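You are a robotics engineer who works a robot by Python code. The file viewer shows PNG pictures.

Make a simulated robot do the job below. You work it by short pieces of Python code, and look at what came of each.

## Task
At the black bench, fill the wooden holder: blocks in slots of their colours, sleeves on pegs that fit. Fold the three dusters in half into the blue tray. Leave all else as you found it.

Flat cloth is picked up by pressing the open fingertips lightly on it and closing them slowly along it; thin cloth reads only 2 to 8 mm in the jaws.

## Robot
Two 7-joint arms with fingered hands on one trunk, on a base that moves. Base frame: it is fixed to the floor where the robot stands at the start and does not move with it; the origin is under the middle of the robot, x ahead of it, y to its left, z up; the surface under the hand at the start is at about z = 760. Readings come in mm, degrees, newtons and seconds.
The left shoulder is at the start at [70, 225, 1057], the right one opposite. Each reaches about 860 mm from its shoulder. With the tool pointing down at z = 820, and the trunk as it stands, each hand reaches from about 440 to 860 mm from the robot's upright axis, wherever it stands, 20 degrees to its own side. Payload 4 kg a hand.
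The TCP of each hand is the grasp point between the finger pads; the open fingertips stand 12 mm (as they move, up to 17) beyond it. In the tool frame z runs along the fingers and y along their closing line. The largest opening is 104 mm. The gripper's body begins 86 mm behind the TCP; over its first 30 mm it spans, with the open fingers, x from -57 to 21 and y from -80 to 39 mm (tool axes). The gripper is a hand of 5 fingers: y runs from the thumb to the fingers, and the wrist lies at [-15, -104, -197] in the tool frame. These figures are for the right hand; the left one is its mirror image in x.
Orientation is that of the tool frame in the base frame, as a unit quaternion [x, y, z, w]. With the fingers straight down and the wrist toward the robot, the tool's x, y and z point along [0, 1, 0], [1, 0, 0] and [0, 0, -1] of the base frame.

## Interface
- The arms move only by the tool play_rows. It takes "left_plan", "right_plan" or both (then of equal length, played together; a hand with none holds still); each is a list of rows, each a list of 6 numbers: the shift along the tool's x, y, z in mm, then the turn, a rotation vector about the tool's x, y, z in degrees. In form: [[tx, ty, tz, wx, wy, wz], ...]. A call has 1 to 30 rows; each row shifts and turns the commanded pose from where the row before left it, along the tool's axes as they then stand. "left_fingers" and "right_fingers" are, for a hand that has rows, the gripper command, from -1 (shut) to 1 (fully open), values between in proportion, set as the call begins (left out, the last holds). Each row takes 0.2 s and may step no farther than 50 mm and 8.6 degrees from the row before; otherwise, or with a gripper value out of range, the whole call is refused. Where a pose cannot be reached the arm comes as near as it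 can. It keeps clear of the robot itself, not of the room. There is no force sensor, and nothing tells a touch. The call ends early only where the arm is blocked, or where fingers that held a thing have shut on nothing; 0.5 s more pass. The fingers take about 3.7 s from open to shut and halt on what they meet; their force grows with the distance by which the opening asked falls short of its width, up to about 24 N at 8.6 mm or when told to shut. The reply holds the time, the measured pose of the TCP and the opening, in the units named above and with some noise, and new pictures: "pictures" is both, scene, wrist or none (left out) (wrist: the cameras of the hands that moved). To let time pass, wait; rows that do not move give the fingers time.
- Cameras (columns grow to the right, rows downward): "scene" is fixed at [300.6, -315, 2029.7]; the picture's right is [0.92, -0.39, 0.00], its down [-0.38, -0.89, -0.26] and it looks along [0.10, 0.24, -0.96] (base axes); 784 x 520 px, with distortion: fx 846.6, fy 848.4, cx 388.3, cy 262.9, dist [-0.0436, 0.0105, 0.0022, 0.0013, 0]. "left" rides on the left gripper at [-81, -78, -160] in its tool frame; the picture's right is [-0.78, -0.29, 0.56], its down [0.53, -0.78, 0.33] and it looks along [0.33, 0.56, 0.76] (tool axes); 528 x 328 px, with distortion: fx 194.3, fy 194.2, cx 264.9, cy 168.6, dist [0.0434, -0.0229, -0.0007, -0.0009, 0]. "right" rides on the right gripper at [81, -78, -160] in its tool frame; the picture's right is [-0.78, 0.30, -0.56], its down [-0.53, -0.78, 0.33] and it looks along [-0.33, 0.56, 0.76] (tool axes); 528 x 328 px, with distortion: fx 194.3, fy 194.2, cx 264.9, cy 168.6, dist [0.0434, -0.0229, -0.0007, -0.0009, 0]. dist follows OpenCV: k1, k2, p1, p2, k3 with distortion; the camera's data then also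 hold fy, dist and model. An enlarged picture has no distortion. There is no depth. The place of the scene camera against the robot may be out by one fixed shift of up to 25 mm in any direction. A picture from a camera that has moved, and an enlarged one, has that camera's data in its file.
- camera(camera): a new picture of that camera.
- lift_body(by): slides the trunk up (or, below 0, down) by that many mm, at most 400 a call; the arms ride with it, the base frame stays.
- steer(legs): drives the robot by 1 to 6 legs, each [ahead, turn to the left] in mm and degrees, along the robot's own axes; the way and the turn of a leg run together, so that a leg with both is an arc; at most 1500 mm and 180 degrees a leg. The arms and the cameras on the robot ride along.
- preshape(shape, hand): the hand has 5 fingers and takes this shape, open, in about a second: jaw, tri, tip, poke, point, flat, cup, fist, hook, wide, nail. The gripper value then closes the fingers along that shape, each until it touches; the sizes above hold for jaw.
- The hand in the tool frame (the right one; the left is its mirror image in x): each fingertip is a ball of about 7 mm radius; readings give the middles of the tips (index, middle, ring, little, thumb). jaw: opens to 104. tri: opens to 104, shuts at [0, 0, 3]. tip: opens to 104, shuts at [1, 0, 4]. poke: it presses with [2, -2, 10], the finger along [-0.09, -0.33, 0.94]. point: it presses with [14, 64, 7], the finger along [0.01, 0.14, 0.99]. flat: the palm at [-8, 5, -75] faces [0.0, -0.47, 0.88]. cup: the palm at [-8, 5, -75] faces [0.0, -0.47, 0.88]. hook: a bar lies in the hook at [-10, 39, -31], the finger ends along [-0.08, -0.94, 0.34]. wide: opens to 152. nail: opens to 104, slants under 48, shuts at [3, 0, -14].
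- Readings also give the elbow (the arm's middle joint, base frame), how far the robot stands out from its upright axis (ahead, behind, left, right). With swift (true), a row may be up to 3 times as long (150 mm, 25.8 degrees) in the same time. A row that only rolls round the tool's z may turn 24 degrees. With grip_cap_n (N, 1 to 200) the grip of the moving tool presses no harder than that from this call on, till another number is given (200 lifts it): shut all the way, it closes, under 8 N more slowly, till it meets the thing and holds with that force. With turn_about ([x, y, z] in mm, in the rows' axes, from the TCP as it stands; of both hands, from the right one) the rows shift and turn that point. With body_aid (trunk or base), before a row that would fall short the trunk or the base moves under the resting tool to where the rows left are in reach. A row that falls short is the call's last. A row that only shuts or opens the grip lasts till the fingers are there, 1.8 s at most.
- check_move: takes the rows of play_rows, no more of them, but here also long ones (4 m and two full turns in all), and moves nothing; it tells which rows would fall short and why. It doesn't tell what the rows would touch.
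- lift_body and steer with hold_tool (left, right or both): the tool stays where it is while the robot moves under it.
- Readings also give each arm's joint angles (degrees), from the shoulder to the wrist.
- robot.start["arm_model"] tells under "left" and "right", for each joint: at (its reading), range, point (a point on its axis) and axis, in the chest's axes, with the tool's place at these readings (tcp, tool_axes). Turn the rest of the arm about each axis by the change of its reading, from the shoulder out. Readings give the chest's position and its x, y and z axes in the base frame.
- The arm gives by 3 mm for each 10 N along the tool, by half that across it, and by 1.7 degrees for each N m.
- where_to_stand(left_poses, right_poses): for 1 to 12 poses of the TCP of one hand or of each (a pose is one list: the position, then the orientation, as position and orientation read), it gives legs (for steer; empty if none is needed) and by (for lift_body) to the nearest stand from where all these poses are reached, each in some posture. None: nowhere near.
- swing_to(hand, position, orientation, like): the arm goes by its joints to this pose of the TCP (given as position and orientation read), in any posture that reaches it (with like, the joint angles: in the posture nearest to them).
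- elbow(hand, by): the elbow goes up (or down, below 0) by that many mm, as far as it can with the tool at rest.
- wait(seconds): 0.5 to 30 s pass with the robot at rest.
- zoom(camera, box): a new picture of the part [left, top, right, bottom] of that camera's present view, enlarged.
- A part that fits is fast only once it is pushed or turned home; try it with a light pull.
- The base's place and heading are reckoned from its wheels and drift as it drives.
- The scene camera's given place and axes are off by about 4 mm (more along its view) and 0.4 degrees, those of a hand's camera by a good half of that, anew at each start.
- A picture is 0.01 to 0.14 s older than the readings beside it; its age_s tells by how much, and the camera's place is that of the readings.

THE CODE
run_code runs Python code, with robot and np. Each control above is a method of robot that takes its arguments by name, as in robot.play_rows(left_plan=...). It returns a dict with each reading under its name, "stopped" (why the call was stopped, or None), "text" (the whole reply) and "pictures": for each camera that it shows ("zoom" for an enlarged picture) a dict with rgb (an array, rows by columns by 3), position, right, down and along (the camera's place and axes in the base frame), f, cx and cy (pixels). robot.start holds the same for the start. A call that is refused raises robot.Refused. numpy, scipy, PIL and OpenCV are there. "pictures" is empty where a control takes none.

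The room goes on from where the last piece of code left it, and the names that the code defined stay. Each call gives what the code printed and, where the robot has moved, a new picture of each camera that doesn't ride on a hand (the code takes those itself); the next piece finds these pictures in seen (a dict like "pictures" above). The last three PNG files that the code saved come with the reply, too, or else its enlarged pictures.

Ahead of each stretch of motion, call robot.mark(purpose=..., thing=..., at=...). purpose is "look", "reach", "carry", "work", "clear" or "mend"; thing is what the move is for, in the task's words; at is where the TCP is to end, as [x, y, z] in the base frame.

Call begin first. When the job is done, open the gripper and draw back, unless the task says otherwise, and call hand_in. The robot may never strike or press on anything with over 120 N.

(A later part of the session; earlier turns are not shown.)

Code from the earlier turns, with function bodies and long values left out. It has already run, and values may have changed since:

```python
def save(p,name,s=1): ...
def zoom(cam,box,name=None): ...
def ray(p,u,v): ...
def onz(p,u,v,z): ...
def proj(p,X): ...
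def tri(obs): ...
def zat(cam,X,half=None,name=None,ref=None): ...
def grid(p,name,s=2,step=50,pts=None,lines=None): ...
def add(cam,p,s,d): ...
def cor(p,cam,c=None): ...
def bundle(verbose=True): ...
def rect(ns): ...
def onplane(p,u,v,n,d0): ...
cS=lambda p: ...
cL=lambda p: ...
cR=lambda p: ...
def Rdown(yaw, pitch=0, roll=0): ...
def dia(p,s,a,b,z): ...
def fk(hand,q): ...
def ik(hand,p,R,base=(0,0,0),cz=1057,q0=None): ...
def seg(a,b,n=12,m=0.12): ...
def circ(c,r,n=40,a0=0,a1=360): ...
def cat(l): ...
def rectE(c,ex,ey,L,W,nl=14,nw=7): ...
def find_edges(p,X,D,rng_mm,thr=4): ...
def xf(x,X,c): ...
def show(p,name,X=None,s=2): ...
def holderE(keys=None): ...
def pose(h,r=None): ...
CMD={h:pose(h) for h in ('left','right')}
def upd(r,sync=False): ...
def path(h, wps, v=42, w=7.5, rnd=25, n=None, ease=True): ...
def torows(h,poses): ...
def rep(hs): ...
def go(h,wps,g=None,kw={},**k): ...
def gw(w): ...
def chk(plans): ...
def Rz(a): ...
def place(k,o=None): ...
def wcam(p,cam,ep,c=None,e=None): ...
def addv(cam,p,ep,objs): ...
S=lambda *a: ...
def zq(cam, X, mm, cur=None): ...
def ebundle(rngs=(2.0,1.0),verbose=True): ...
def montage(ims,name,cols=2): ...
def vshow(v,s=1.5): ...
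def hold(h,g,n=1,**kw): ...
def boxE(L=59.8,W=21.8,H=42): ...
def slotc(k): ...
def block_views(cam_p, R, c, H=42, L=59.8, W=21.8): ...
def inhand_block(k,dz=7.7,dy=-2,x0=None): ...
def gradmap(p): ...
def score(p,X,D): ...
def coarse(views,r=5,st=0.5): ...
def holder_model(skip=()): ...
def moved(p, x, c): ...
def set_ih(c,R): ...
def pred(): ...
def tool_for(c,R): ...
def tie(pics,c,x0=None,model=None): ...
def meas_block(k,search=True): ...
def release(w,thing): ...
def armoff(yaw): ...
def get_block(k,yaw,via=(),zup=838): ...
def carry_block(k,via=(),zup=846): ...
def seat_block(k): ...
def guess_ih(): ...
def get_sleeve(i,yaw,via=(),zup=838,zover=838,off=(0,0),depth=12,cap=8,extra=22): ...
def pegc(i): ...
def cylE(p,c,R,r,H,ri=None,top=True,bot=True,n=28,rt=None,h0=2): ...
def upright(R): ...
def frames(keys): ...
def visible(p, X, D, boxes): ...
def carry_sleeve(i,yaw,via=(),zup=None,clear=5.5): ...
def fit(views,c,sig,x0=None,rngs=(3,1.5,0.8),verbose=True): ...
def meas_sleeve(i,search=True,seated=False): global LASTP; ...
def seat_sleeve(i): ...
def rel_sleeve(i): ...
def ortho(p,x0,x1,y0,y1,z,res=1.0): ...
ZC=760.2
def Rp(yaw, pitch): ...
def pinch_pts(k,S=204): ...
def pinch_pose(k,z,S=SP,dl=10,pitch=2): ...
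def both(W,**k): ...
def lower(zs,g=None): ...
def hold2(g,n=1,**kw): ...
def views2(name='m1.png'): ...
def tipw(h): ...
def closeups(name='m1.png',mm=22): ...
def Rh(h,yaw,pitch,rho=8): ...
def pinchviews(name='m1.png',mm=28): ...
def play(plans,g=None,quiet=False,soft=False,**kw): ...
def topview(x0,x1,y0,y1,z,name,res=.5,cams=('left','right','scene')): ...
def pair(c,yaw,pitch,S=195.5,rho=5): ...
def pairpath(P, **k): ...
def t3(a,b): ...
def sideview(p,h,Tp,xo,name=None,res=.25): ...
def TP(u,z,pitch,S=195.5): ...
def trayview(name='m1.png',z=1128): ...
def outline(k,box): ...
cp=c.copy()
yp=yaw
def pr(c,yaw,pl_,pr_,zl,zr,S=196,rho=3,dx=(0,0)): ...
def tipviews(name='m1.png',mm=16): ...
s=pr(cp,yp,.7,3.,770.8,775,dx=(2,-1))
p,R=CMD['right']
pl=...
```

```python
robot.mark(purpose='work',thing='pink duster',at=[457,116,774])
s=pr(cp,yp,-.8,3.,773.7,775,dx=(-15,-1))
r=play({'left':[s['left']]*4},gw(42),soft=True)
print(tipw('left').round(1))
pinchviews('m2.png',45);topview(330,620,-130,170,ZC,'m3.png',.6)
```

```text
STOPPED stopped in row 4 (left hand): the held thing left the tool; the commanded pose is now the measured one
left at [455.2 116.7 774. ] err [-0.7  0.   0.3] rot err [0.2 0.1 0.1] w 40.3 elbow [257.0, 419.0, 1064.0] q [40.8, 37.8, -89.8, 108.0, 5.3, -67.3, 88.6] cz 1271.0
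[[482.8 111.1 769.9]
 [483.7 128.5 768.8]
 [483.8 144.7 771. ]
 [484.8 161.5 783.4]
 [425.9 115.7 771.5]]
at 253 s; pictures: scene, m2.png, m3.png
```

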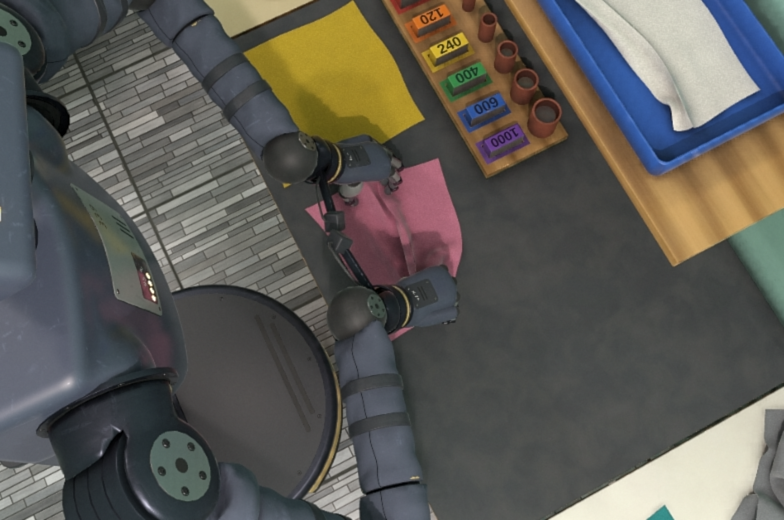

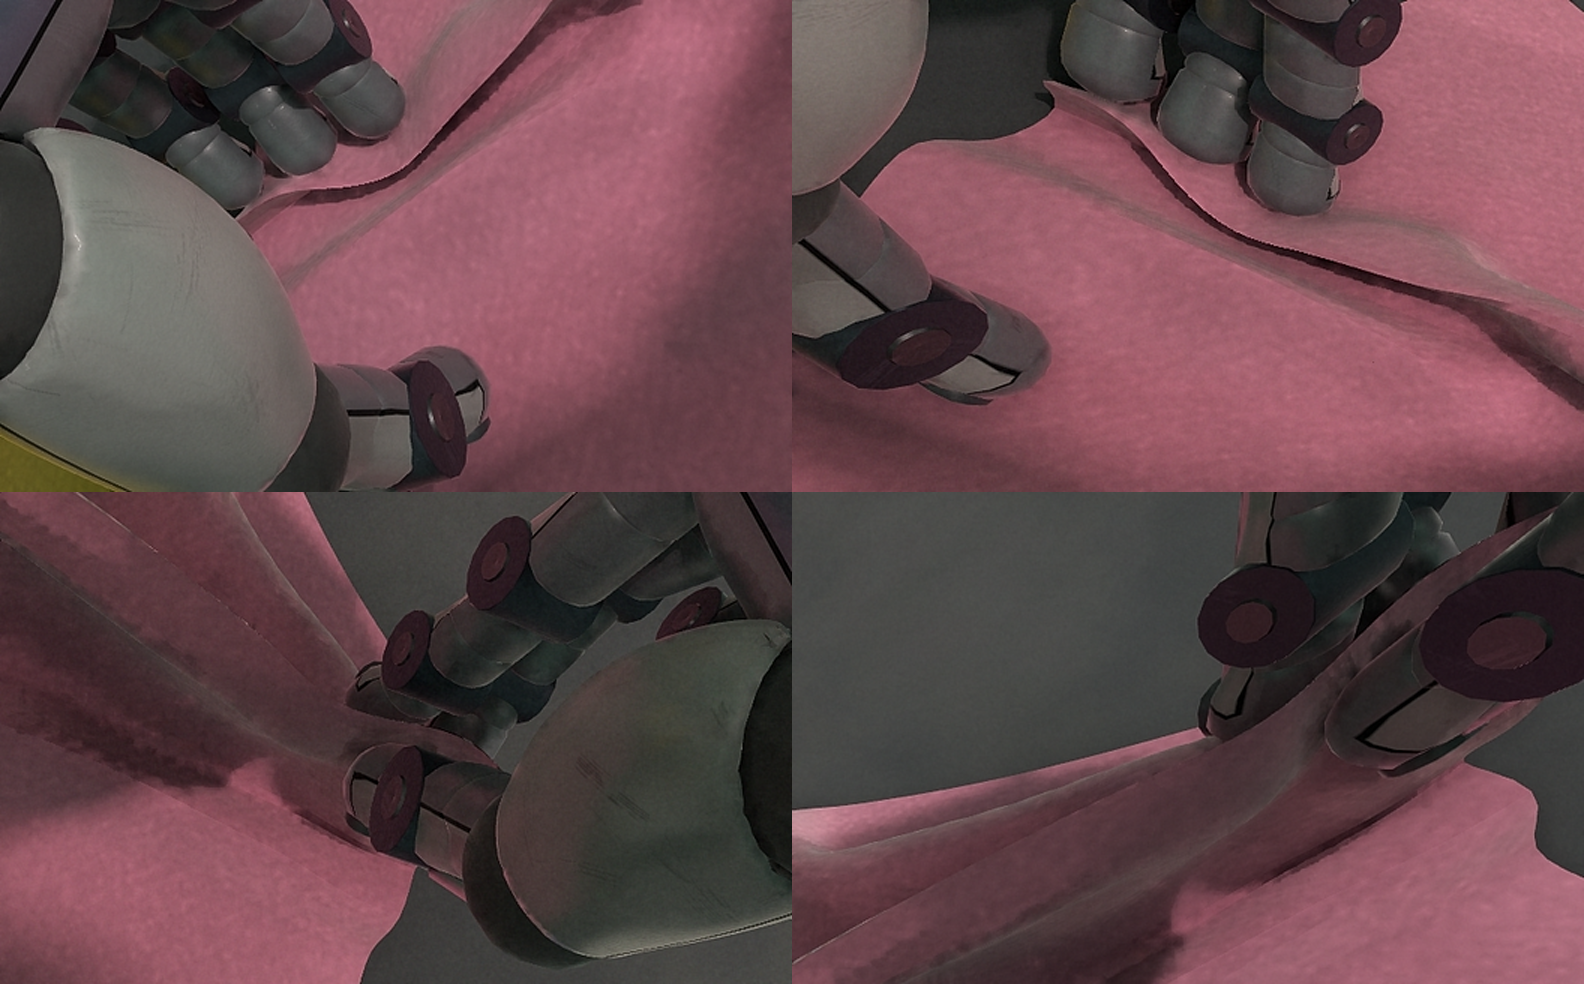

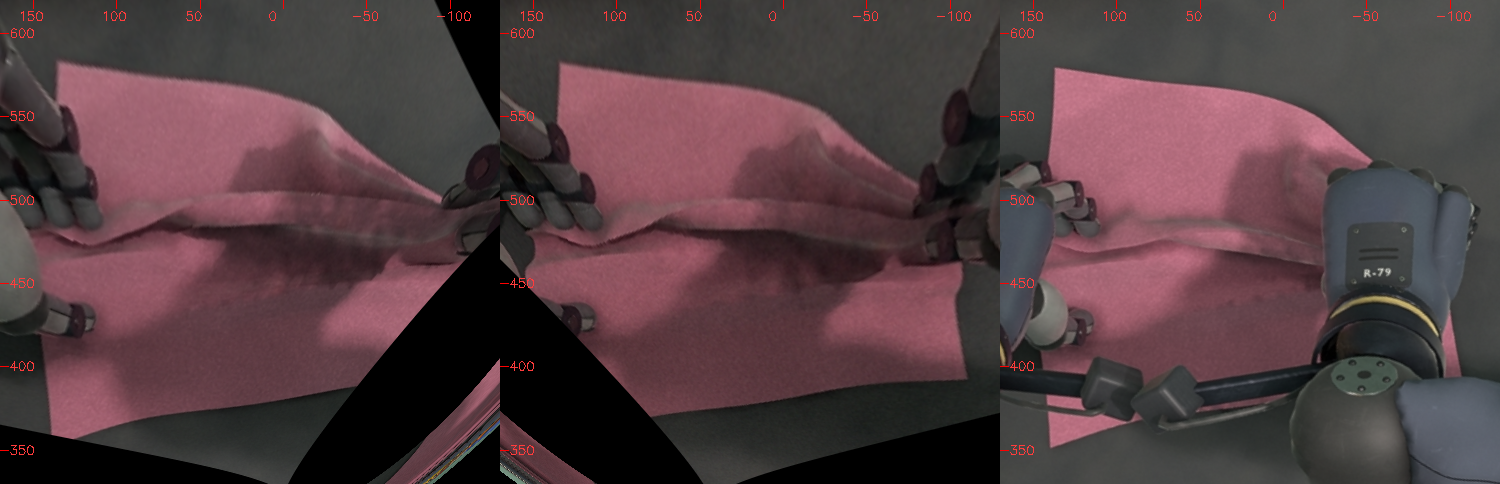

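```python
robot.mark(purpose='mend',thing='pink duster',at=[469,116,772])
p,R=CMD['right'];ts=(.1,.22,.34,.46,.58,.7,.82,.92,1,1)
pl={'right':[(p+np.array([10,0,-8])*t,R) for t in ts],'left':[pr(cp,yp,.2+1.4*min(1,2*t),3.,772.3-1.0*t,775,dx=(-15+13*t,-1))['left'] for t in ts]}
r=play(pl,{'left':gw(96),'right':-1},soft=True)
print(tipw('left').round(1))
pinchviews('m2.png',60);topview(330,620,-130,170,ZC,'m3.png',.6)
```

```text
right at [472.8 -73.1 804.1] err [-0.   0.1  0.1] rot err [ 0.2 -0.1  0. ] w 0.0 elbow [280.0, -398.0, 1045.0] q [34.7, 36.6, -80.6, 111.9, 0.4, -73.4, 85.4] cz 1271.0
left at [468.3 116.8 771.8] err [-0.6  0.1  0.5] rot err [ 0.1  0.  -0. ] w 93.9 elbow [257.0, 417.0, 1062.0] q [40.4, 37.2, -89.3, 106.1, 2.5, -65.7, 89.2] cz 1271.0
[[523.  111.7 769.6]
 [524.2 129.2 769.9]
 [522.2 145.1 772. ]
 [521.5 162.7 789. ]
 [411.3 115.5 768.3]]
at 256 s; pictures: scene, m2.png, m3.png
```

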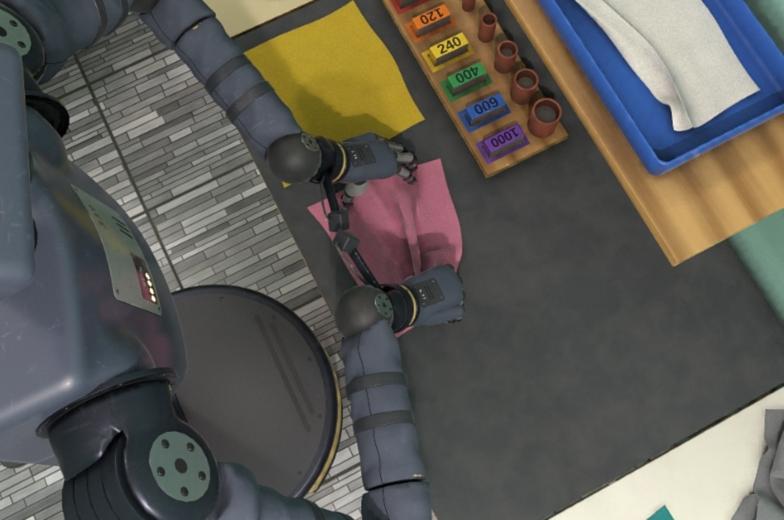

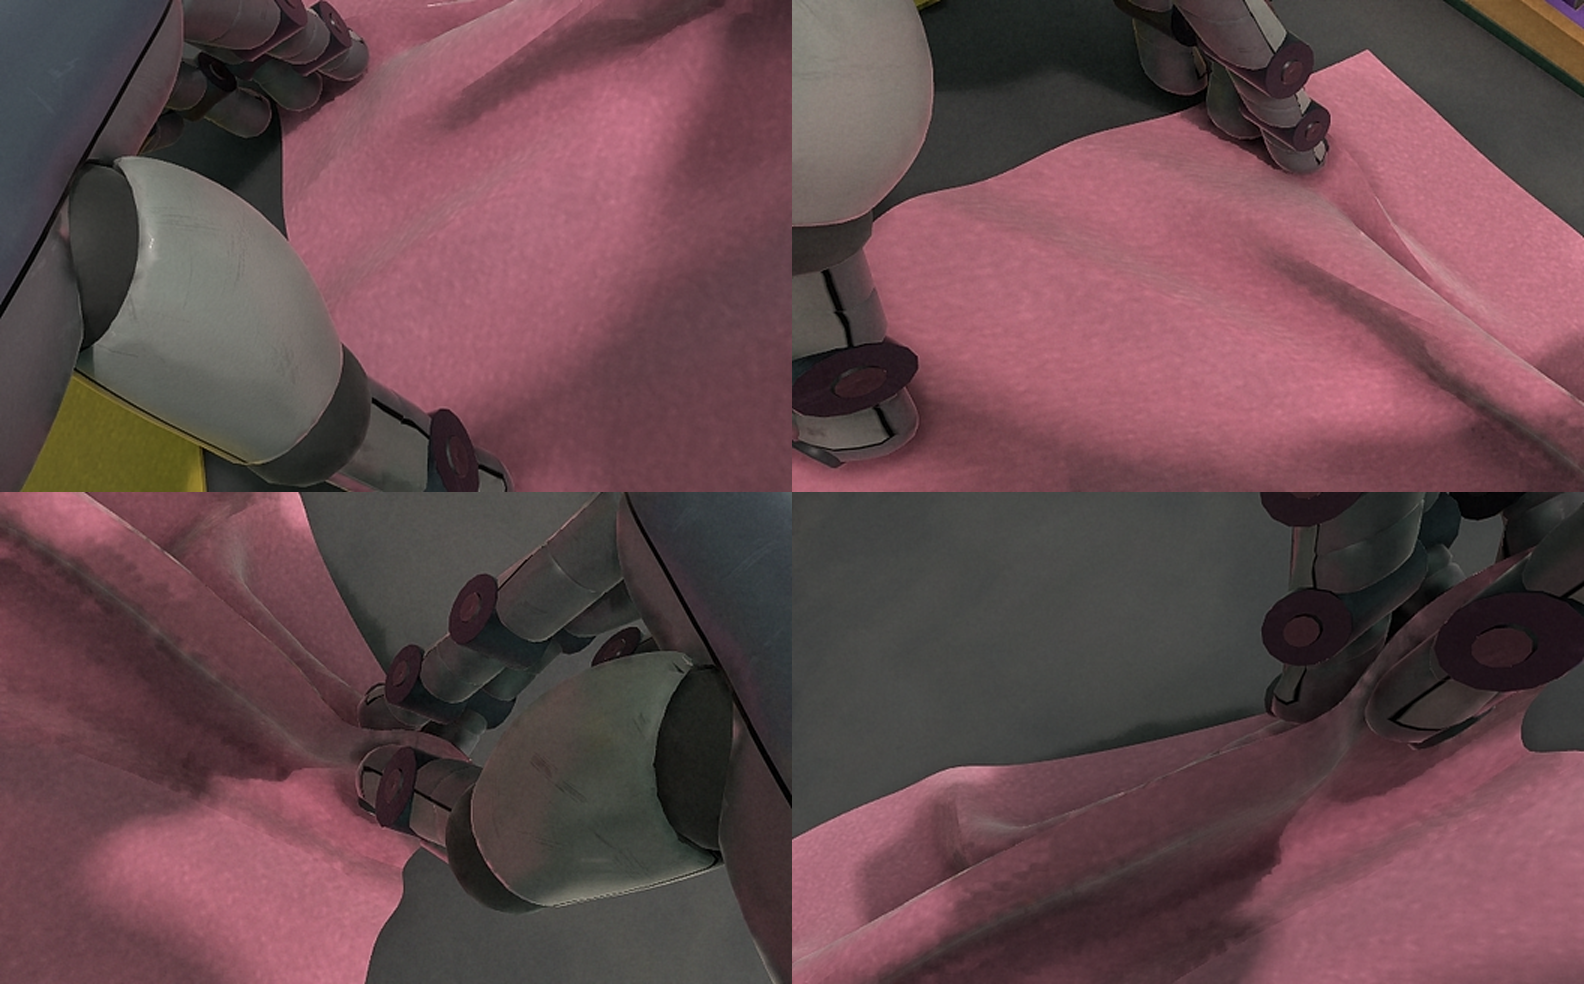

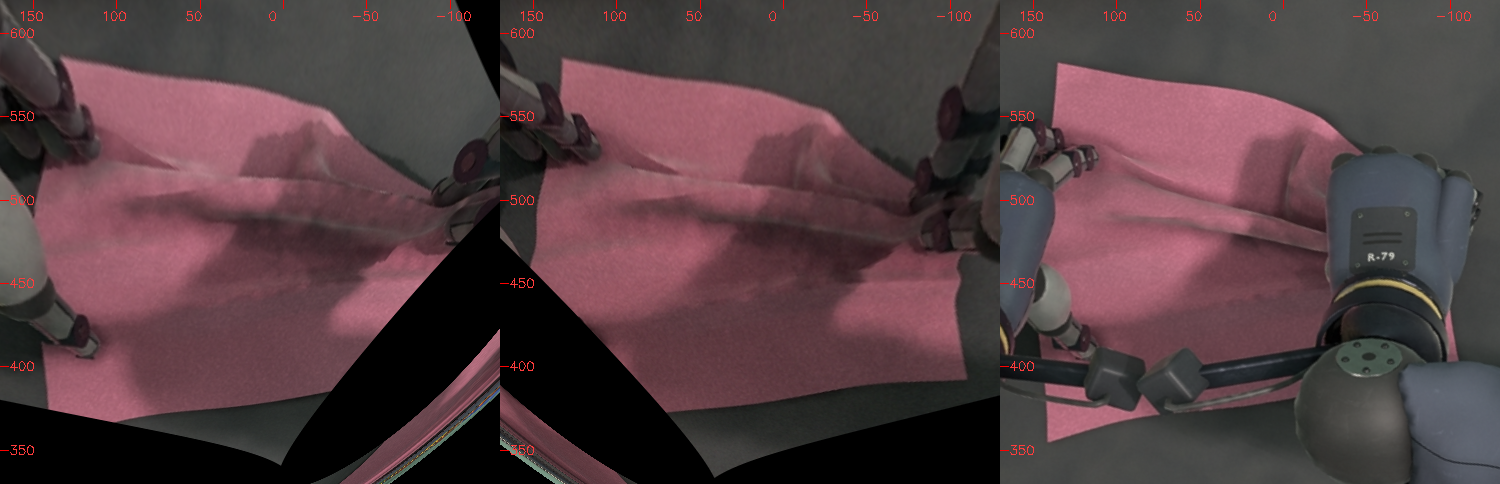

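```python
def PL(x,y,z,pitch,rho=3): return (np.array([x,y,z],float),Rh('left',yp,pitch,rho))
play({'left':[PL(470,115.5,777,1),PL(473,113,779,.6),PL(476,111.5,779,.6),PL(477,111,778,.6)]},gw(78),soft=True)
play({'left':[PL(477,111,z,.9) for z in(774.5,772,770.8)]},soft=True)
print(tipw('left').round(1))
robot.mark(purpose='work',thing='pink duster',at=[477,111,771])
play({'left':[PL(477,111,770.9,.9)]*3},gw(44),soft=True)
print(tipw('left').round(1))
pinchviews('m2.png',45);topview(330,620,-130,170,ZC,'m3.png',.6)
```

```text
left at [477.3 111.1 778.6] err [0.3 0.1 0.6] rot err [-0.  -0.1  0. ] w 80.6 elbow [264.0, 412.0, 1063.0] q [41.7, 36.1, -88.4, 105.5, 5.5, -66.3, 87.4] cz 1271.0
left at [477.8 110.9 772.4] err [ 0.8 -0.1  1.6] rot err [-0.  0.  0.] w 80.4 elbow [263.0, 410.0, 1061.0] q [41.0, 35.7, -88.4, 104.3, 4.5, -65.4, 87.7] cz 1271.0
[[524.  106.  769.3]
 [523.7 122.9 768.2]
 [523.6 139.1 771.5]
 [523.  156.1 785. ]
 [430.  110.  768.9]]
left at [477.8 111.  772.3] err [0.8 0.  1.4] rot err [-0.   0.2  0. ] w 78.8 elbow [263.0, 410.0, 1061.0] q [41.1, 35.7, -88.4, 104.3, 4.8, -65.4, 87.7] cz 1271.0
[[523.4 105.8 769.5]
 [523.7 123.  768. ]
 [523.6 139.2 771.2]
 [523.  156.2 784.8]
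 [430.9 109.9 768. ]]
at 264 s; pictures: scene, m2.png, m3.png
```

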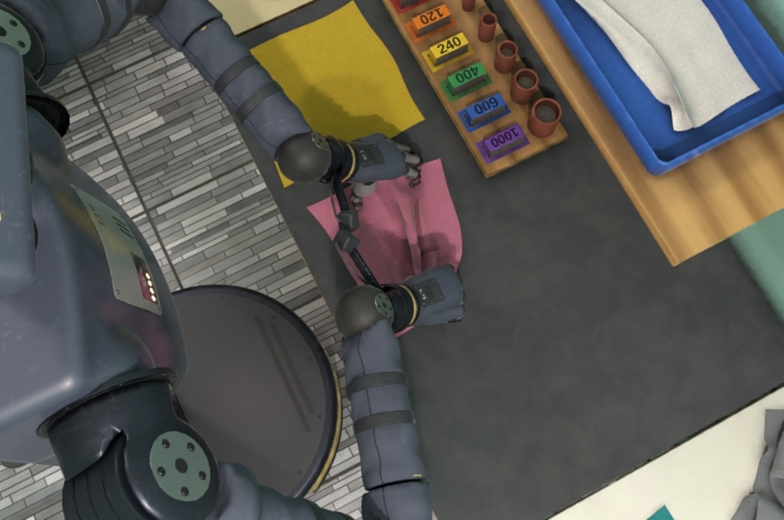

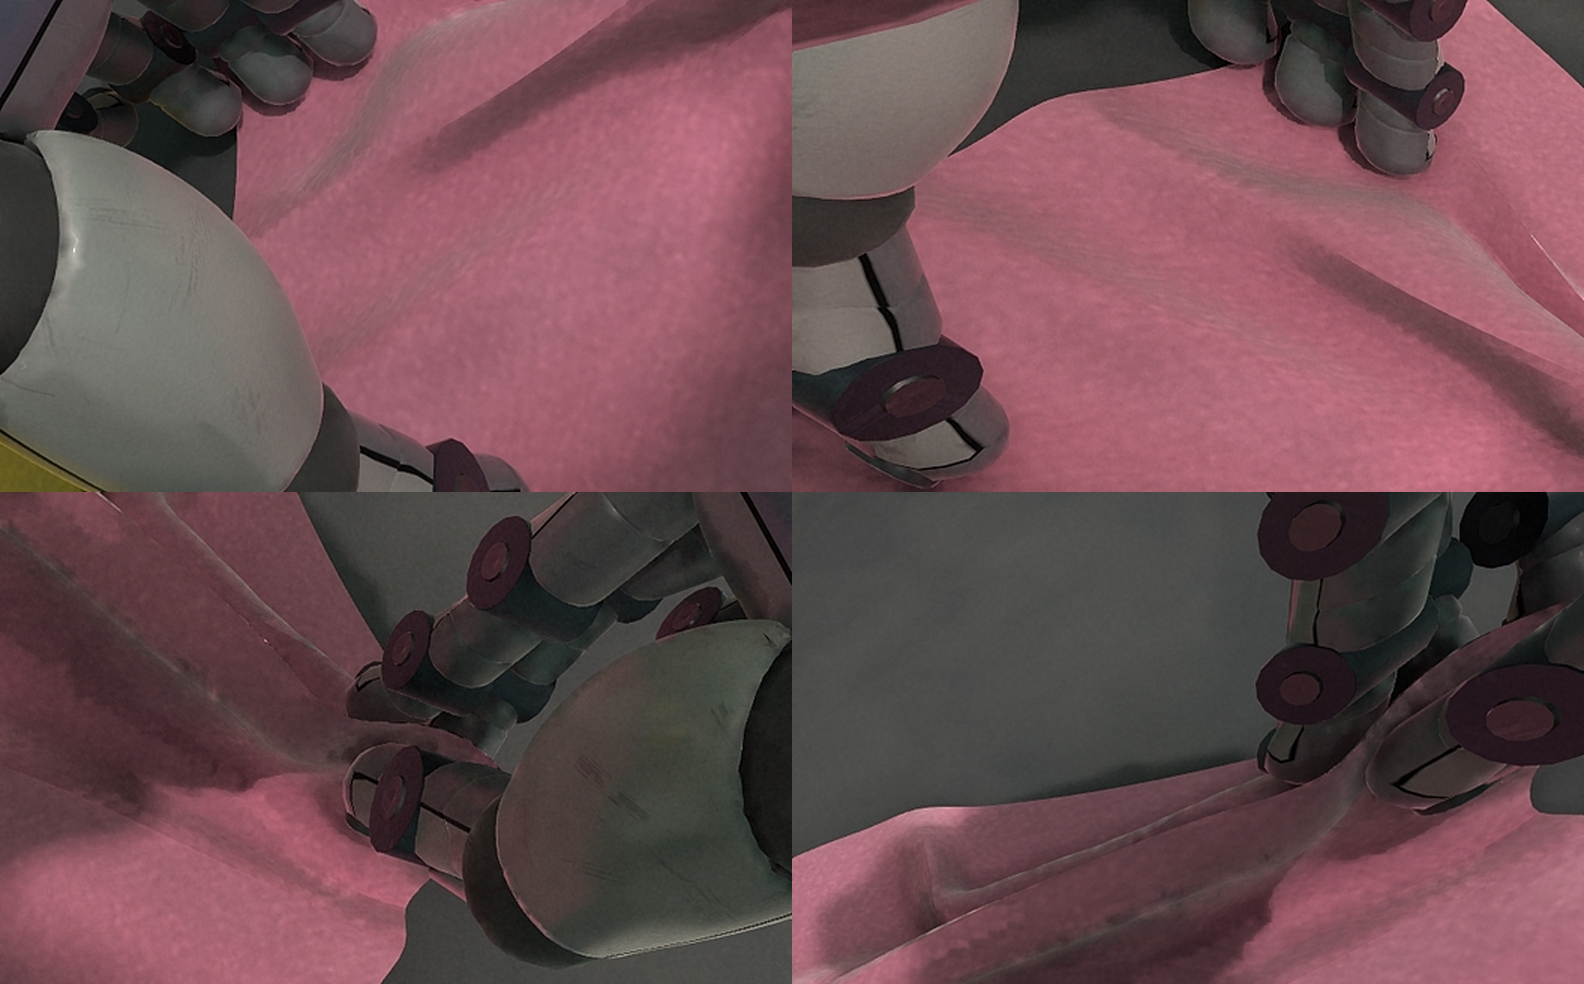

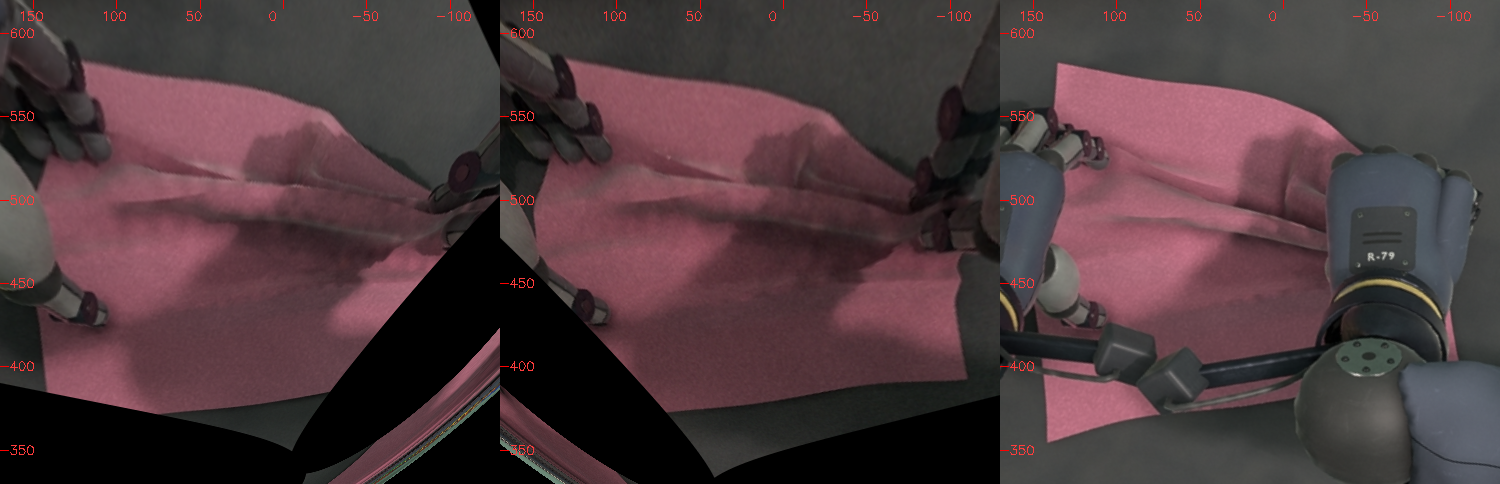

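```python
play({'left':[PL(477,111,771.2,.8)]},gw(87),soft=True)
print(tipw('left').round(1))
play({'left':[PL(477,111,771.2,.8)]*2},gw(44),soft=True)
print(tipw('left').round(1))
pinchviews('m2.png',45);topview(330,620,-130,170,ZC,'m3.png',.6)
```

```text
left at [477.8 110.9 772.3] err [ 0.8 -0.1  1.1] rot err [-0.  -0.1  0. ] w 88.2 elbow [263.0, 410.0, 1061.0] q [41.1, 35.7, -88.4, 104.3, 4.8, -65.4, 87.7] cz 1271.0
[[529.  105.8 769.9]
 [527.9 122.3 768.6]
 [527.9 138.8 771.8]
 [524.5 155.4 786.3]
 [426.  109.4 768.5]]
left at [476.  110.7 773. ] err [-1.  -0.3  1.8] rot err [-0.1  0.5 -0.1] w 42.6 elbow [263.0, 410.0, 1061.0] q [41.2, 35.8, -88.4, 104.5, 5.4, -65.6, 87.4] cz 1270.9
[[505.6 104.7 769.8]
 [511.  122.4 769.7]
 [515.6 139.3 771.7]
 [515.6 154.  783. ]
 [452.7 109.2 769.5]]
at 267 s; pictures: scene, m2.png, m3.png
```

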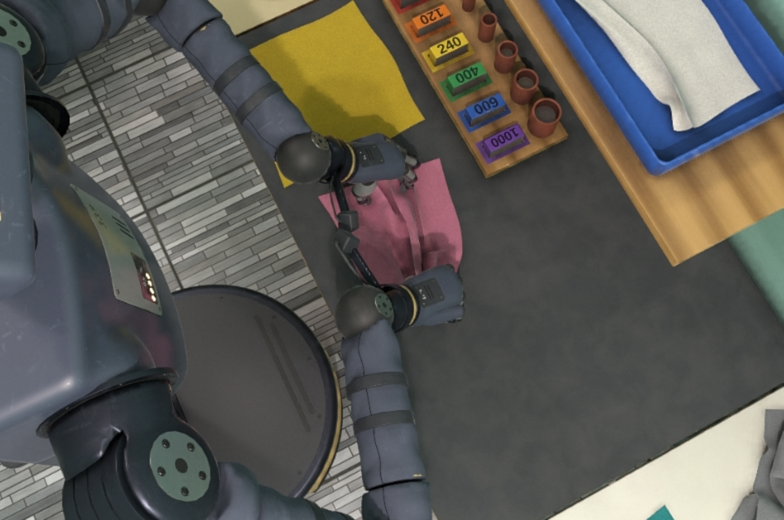

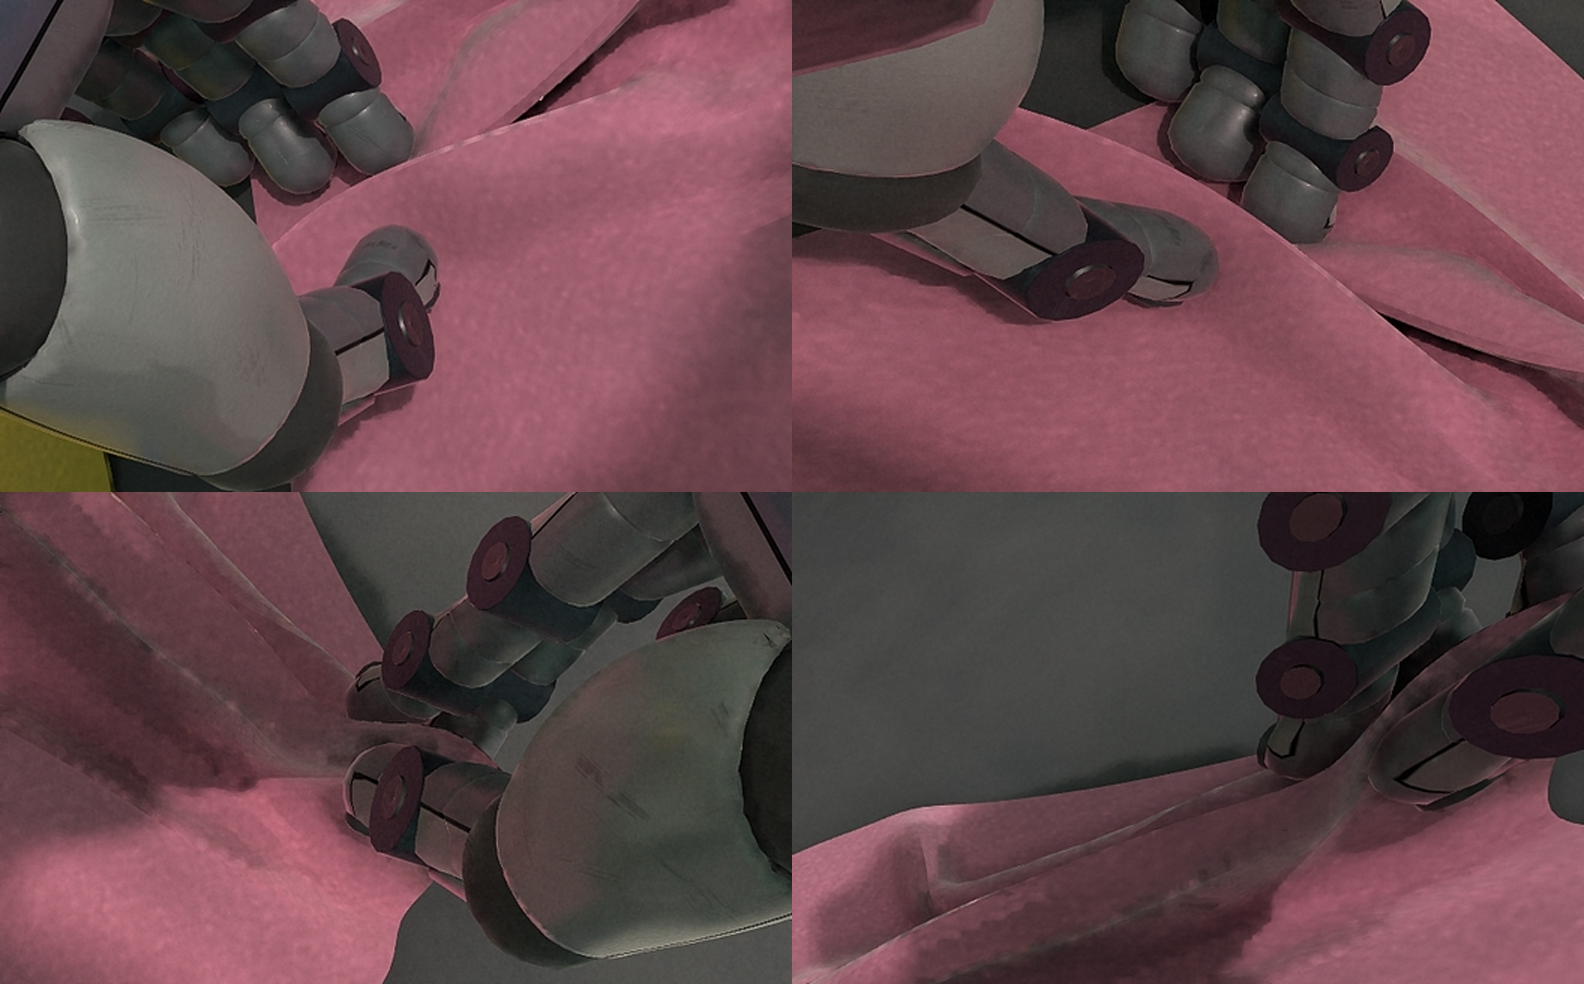

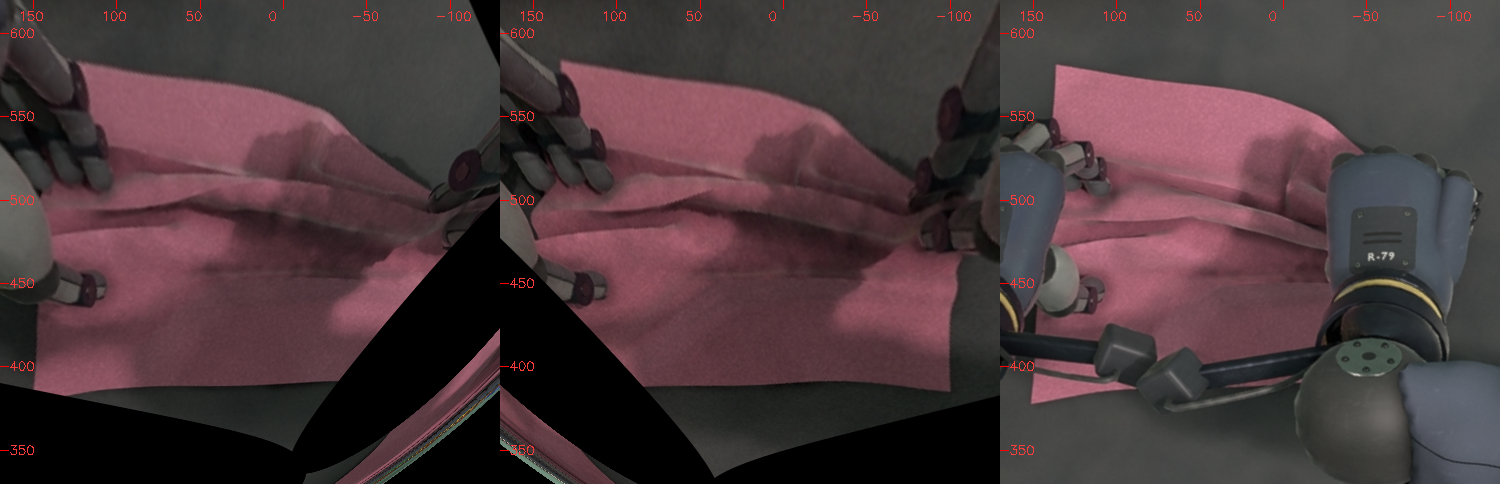

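```python
r=robot.check_move(left_plan=[[0,0,0,0,0,0]]);print(r['text'][:400])
pinchviews('m2.png',45);topview(330,620,-130,170,ZC,'m3.png',.6)
```

```text
every row is in reach
left fingertips at the last pose, as now bent (base frame): [[507.0, 106.0, 768.0], [510.0, 123.0, 767.0], [506.0, 139.0, 770.0], [508.0, 156.0, 782.0], [445.0, 110.0, 768.0]]
at 267 s; pictures: scene, m2.png, m3.png
```

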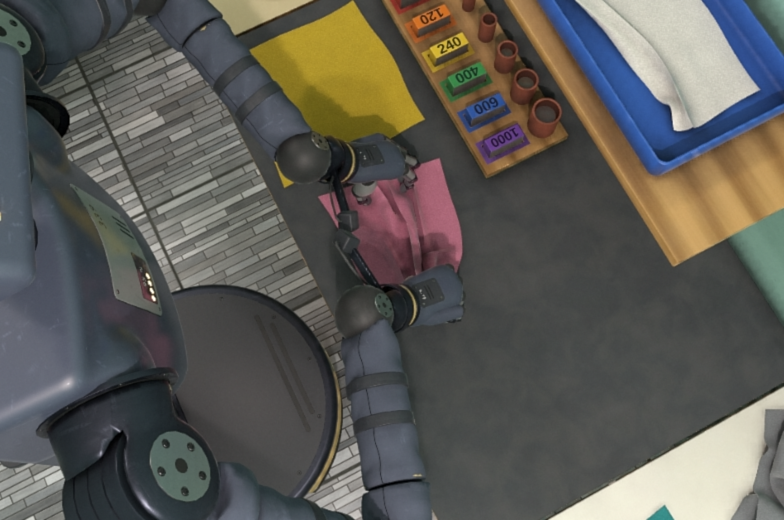

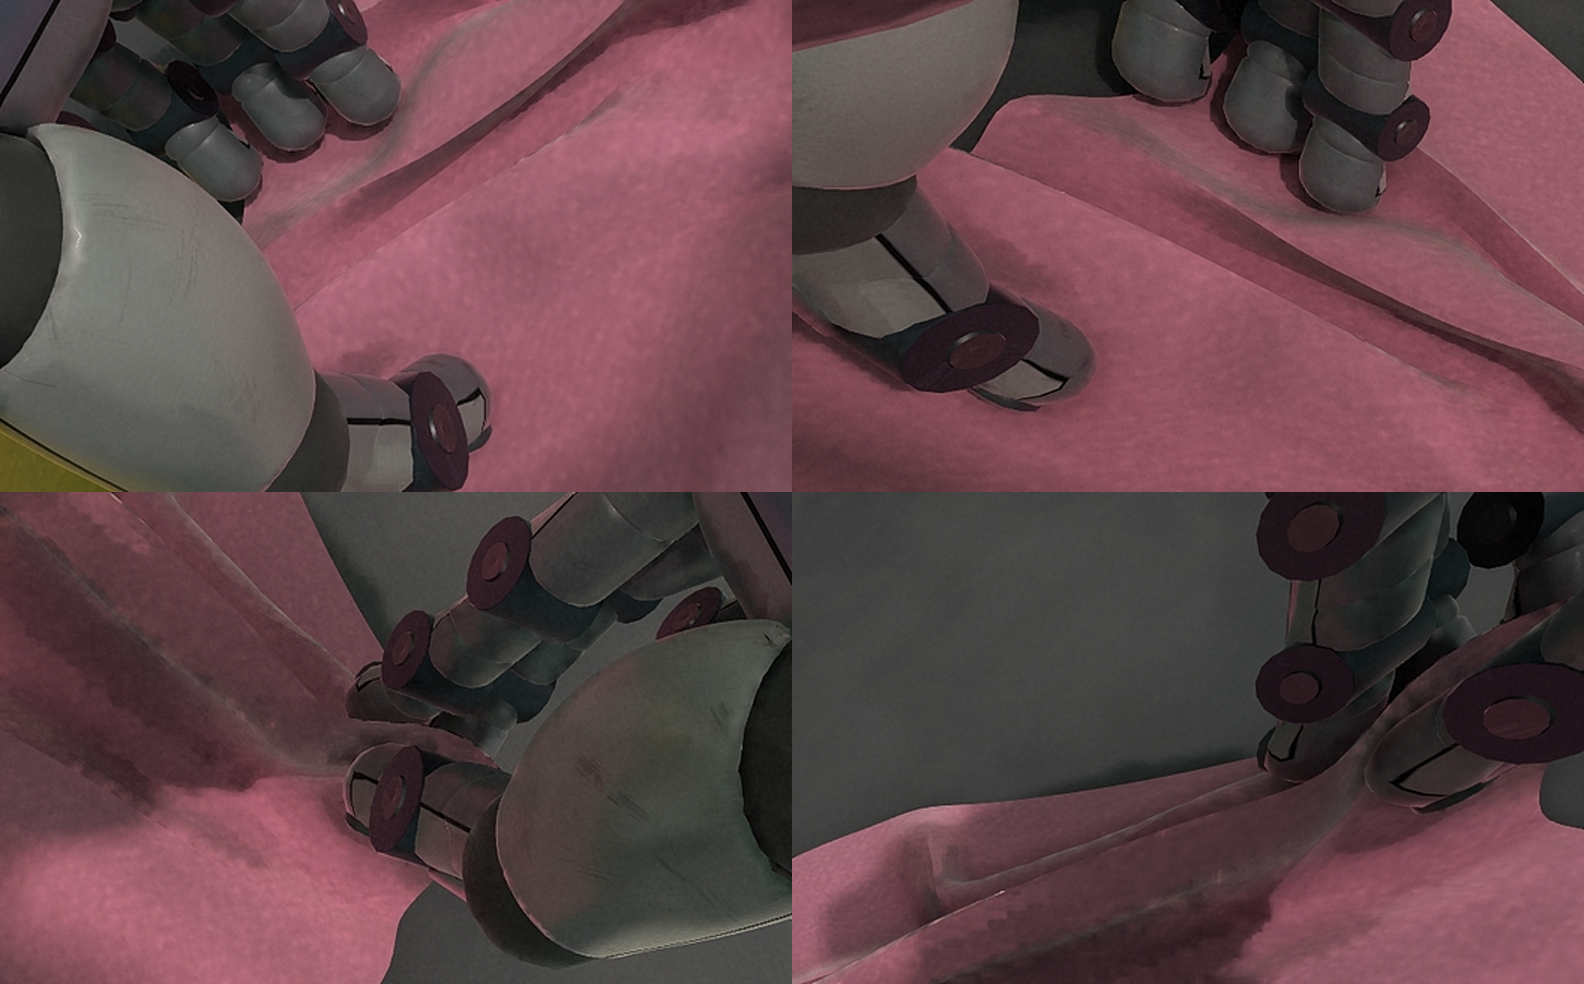

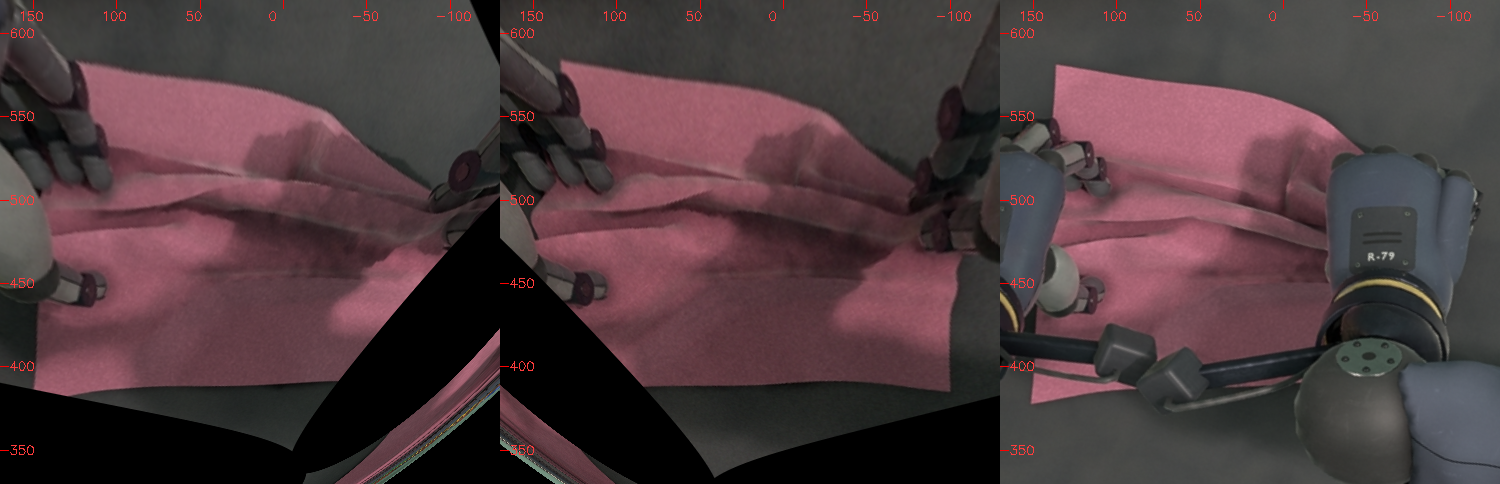

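```python
robot.mark(purpose='mend',thing='pink duster',at=[459,111,771])
play({'left':[PL(477-18*t,111,771.0,1+1.2*min(1,2*t)) for t in(.1,.28,.46,.64,.82,1)]},gw(84),soft=True)
print(tipw('left').round(1))
robot.camera(camera='left')
pinchviews('m2.png',55);topview(330,620,-130,170,ZC,'m3.png',.6)
```

```text
left at [459.5 110.5 773.3] err [ 0.5 -0.5  2.3] rot err [-0.2  0.2  0. ] w 64.0 elbow [255.0, 415.0, 1059.0] q [39.7, 36.9, -89.9, 107.4, 0.9, -67.0, 90.5] cz 1271.5
[[495.8 105.3 771.1]
 [502.5 122.1 769.5]
 [495.8 138.  773.2]
 [496.2 153.6 784.6]
 [421.5 109.4 769.8]]
at 269 s; pictures: scene, m2.png, m3.png
```

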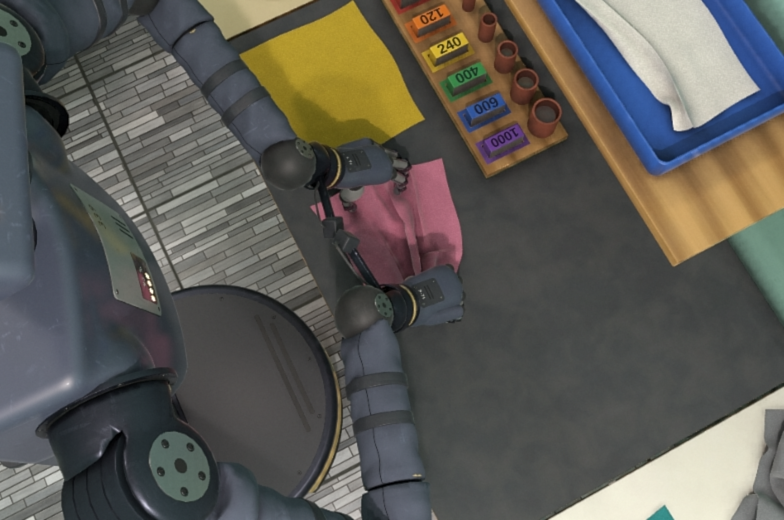

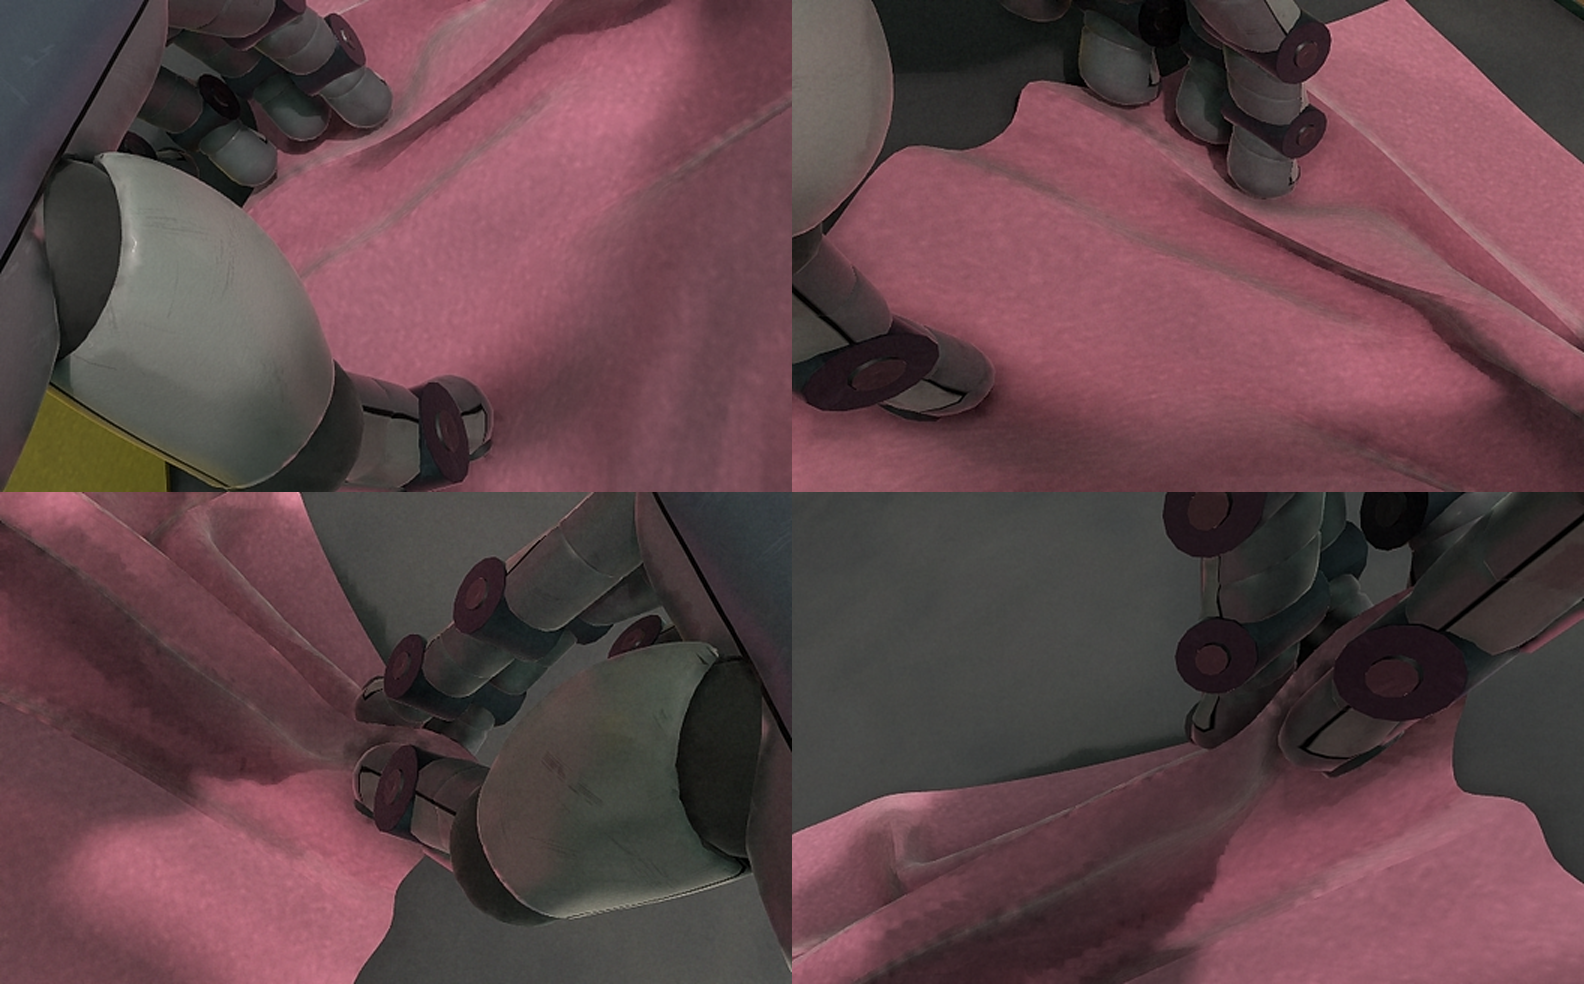

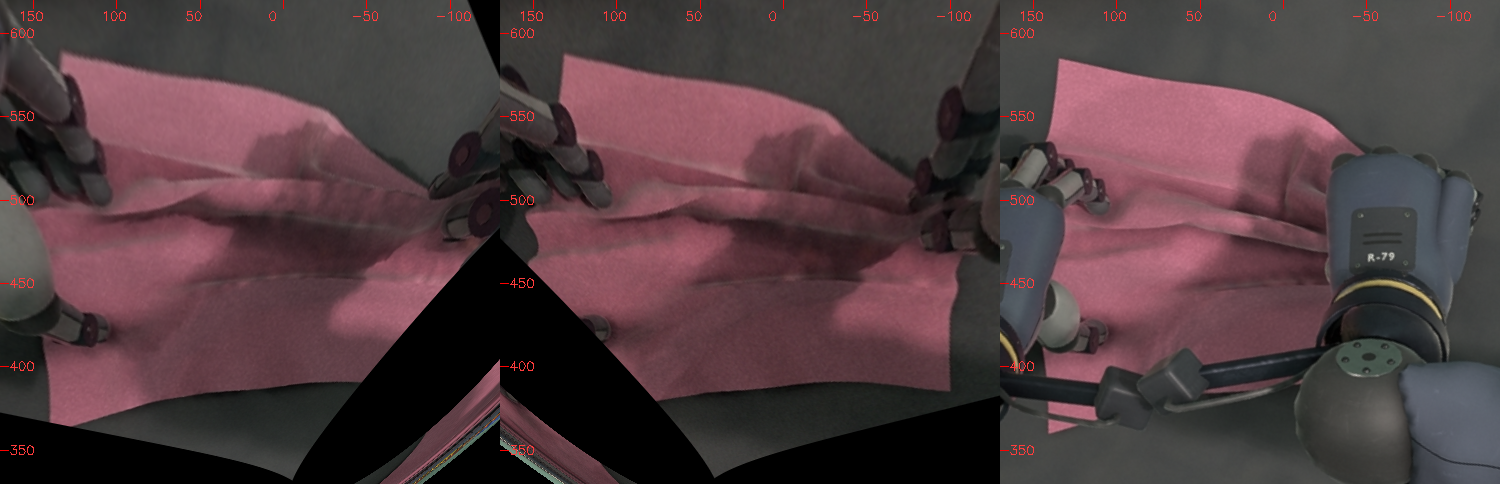

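```python
p,R=CMD['right'];ts=(.06,.16,.3,.46,.62,.78,.92,1)
pl={'right':[(p+np.array([-2,16*t,80])*t,R) for t in ts],'left':[PL(459+12*t,111-3*t,773+30*min(1,1.5*t),2.2-1.4*t) for t in ts]}
play(pl,{'left':gw(90),'right':-1},soft=True)
views2('m1.png');pinchviews('m2.png',60);topview(330,620,-130,170,ZC,'m3.png',.6)
```

```text
right at [471.1 -57.6 884.5] err [ 0.3 -0.4  0.5] rot err [0.2 0.  0. ] w 0.0 elbow [303.0, -392.0, 1060.0] q [40.1, 35.6, -76.7, 122.4, 8.0, -86.0, 81.8] cz 1270.7
left at [471.7 108.1 802.5] err [ 0.7  0.1 -0.5] rot err [-0.1 -0.3  0. ] w 90.1 elbow [265.0, 417.0, 1069.0] q [42.6, 37.2, -87.6, 110.2, 6.4, -70.0, 87.1] cz 1270.7
at 272 s; pictures: scene, m1.png, m2.png, m3.png
```

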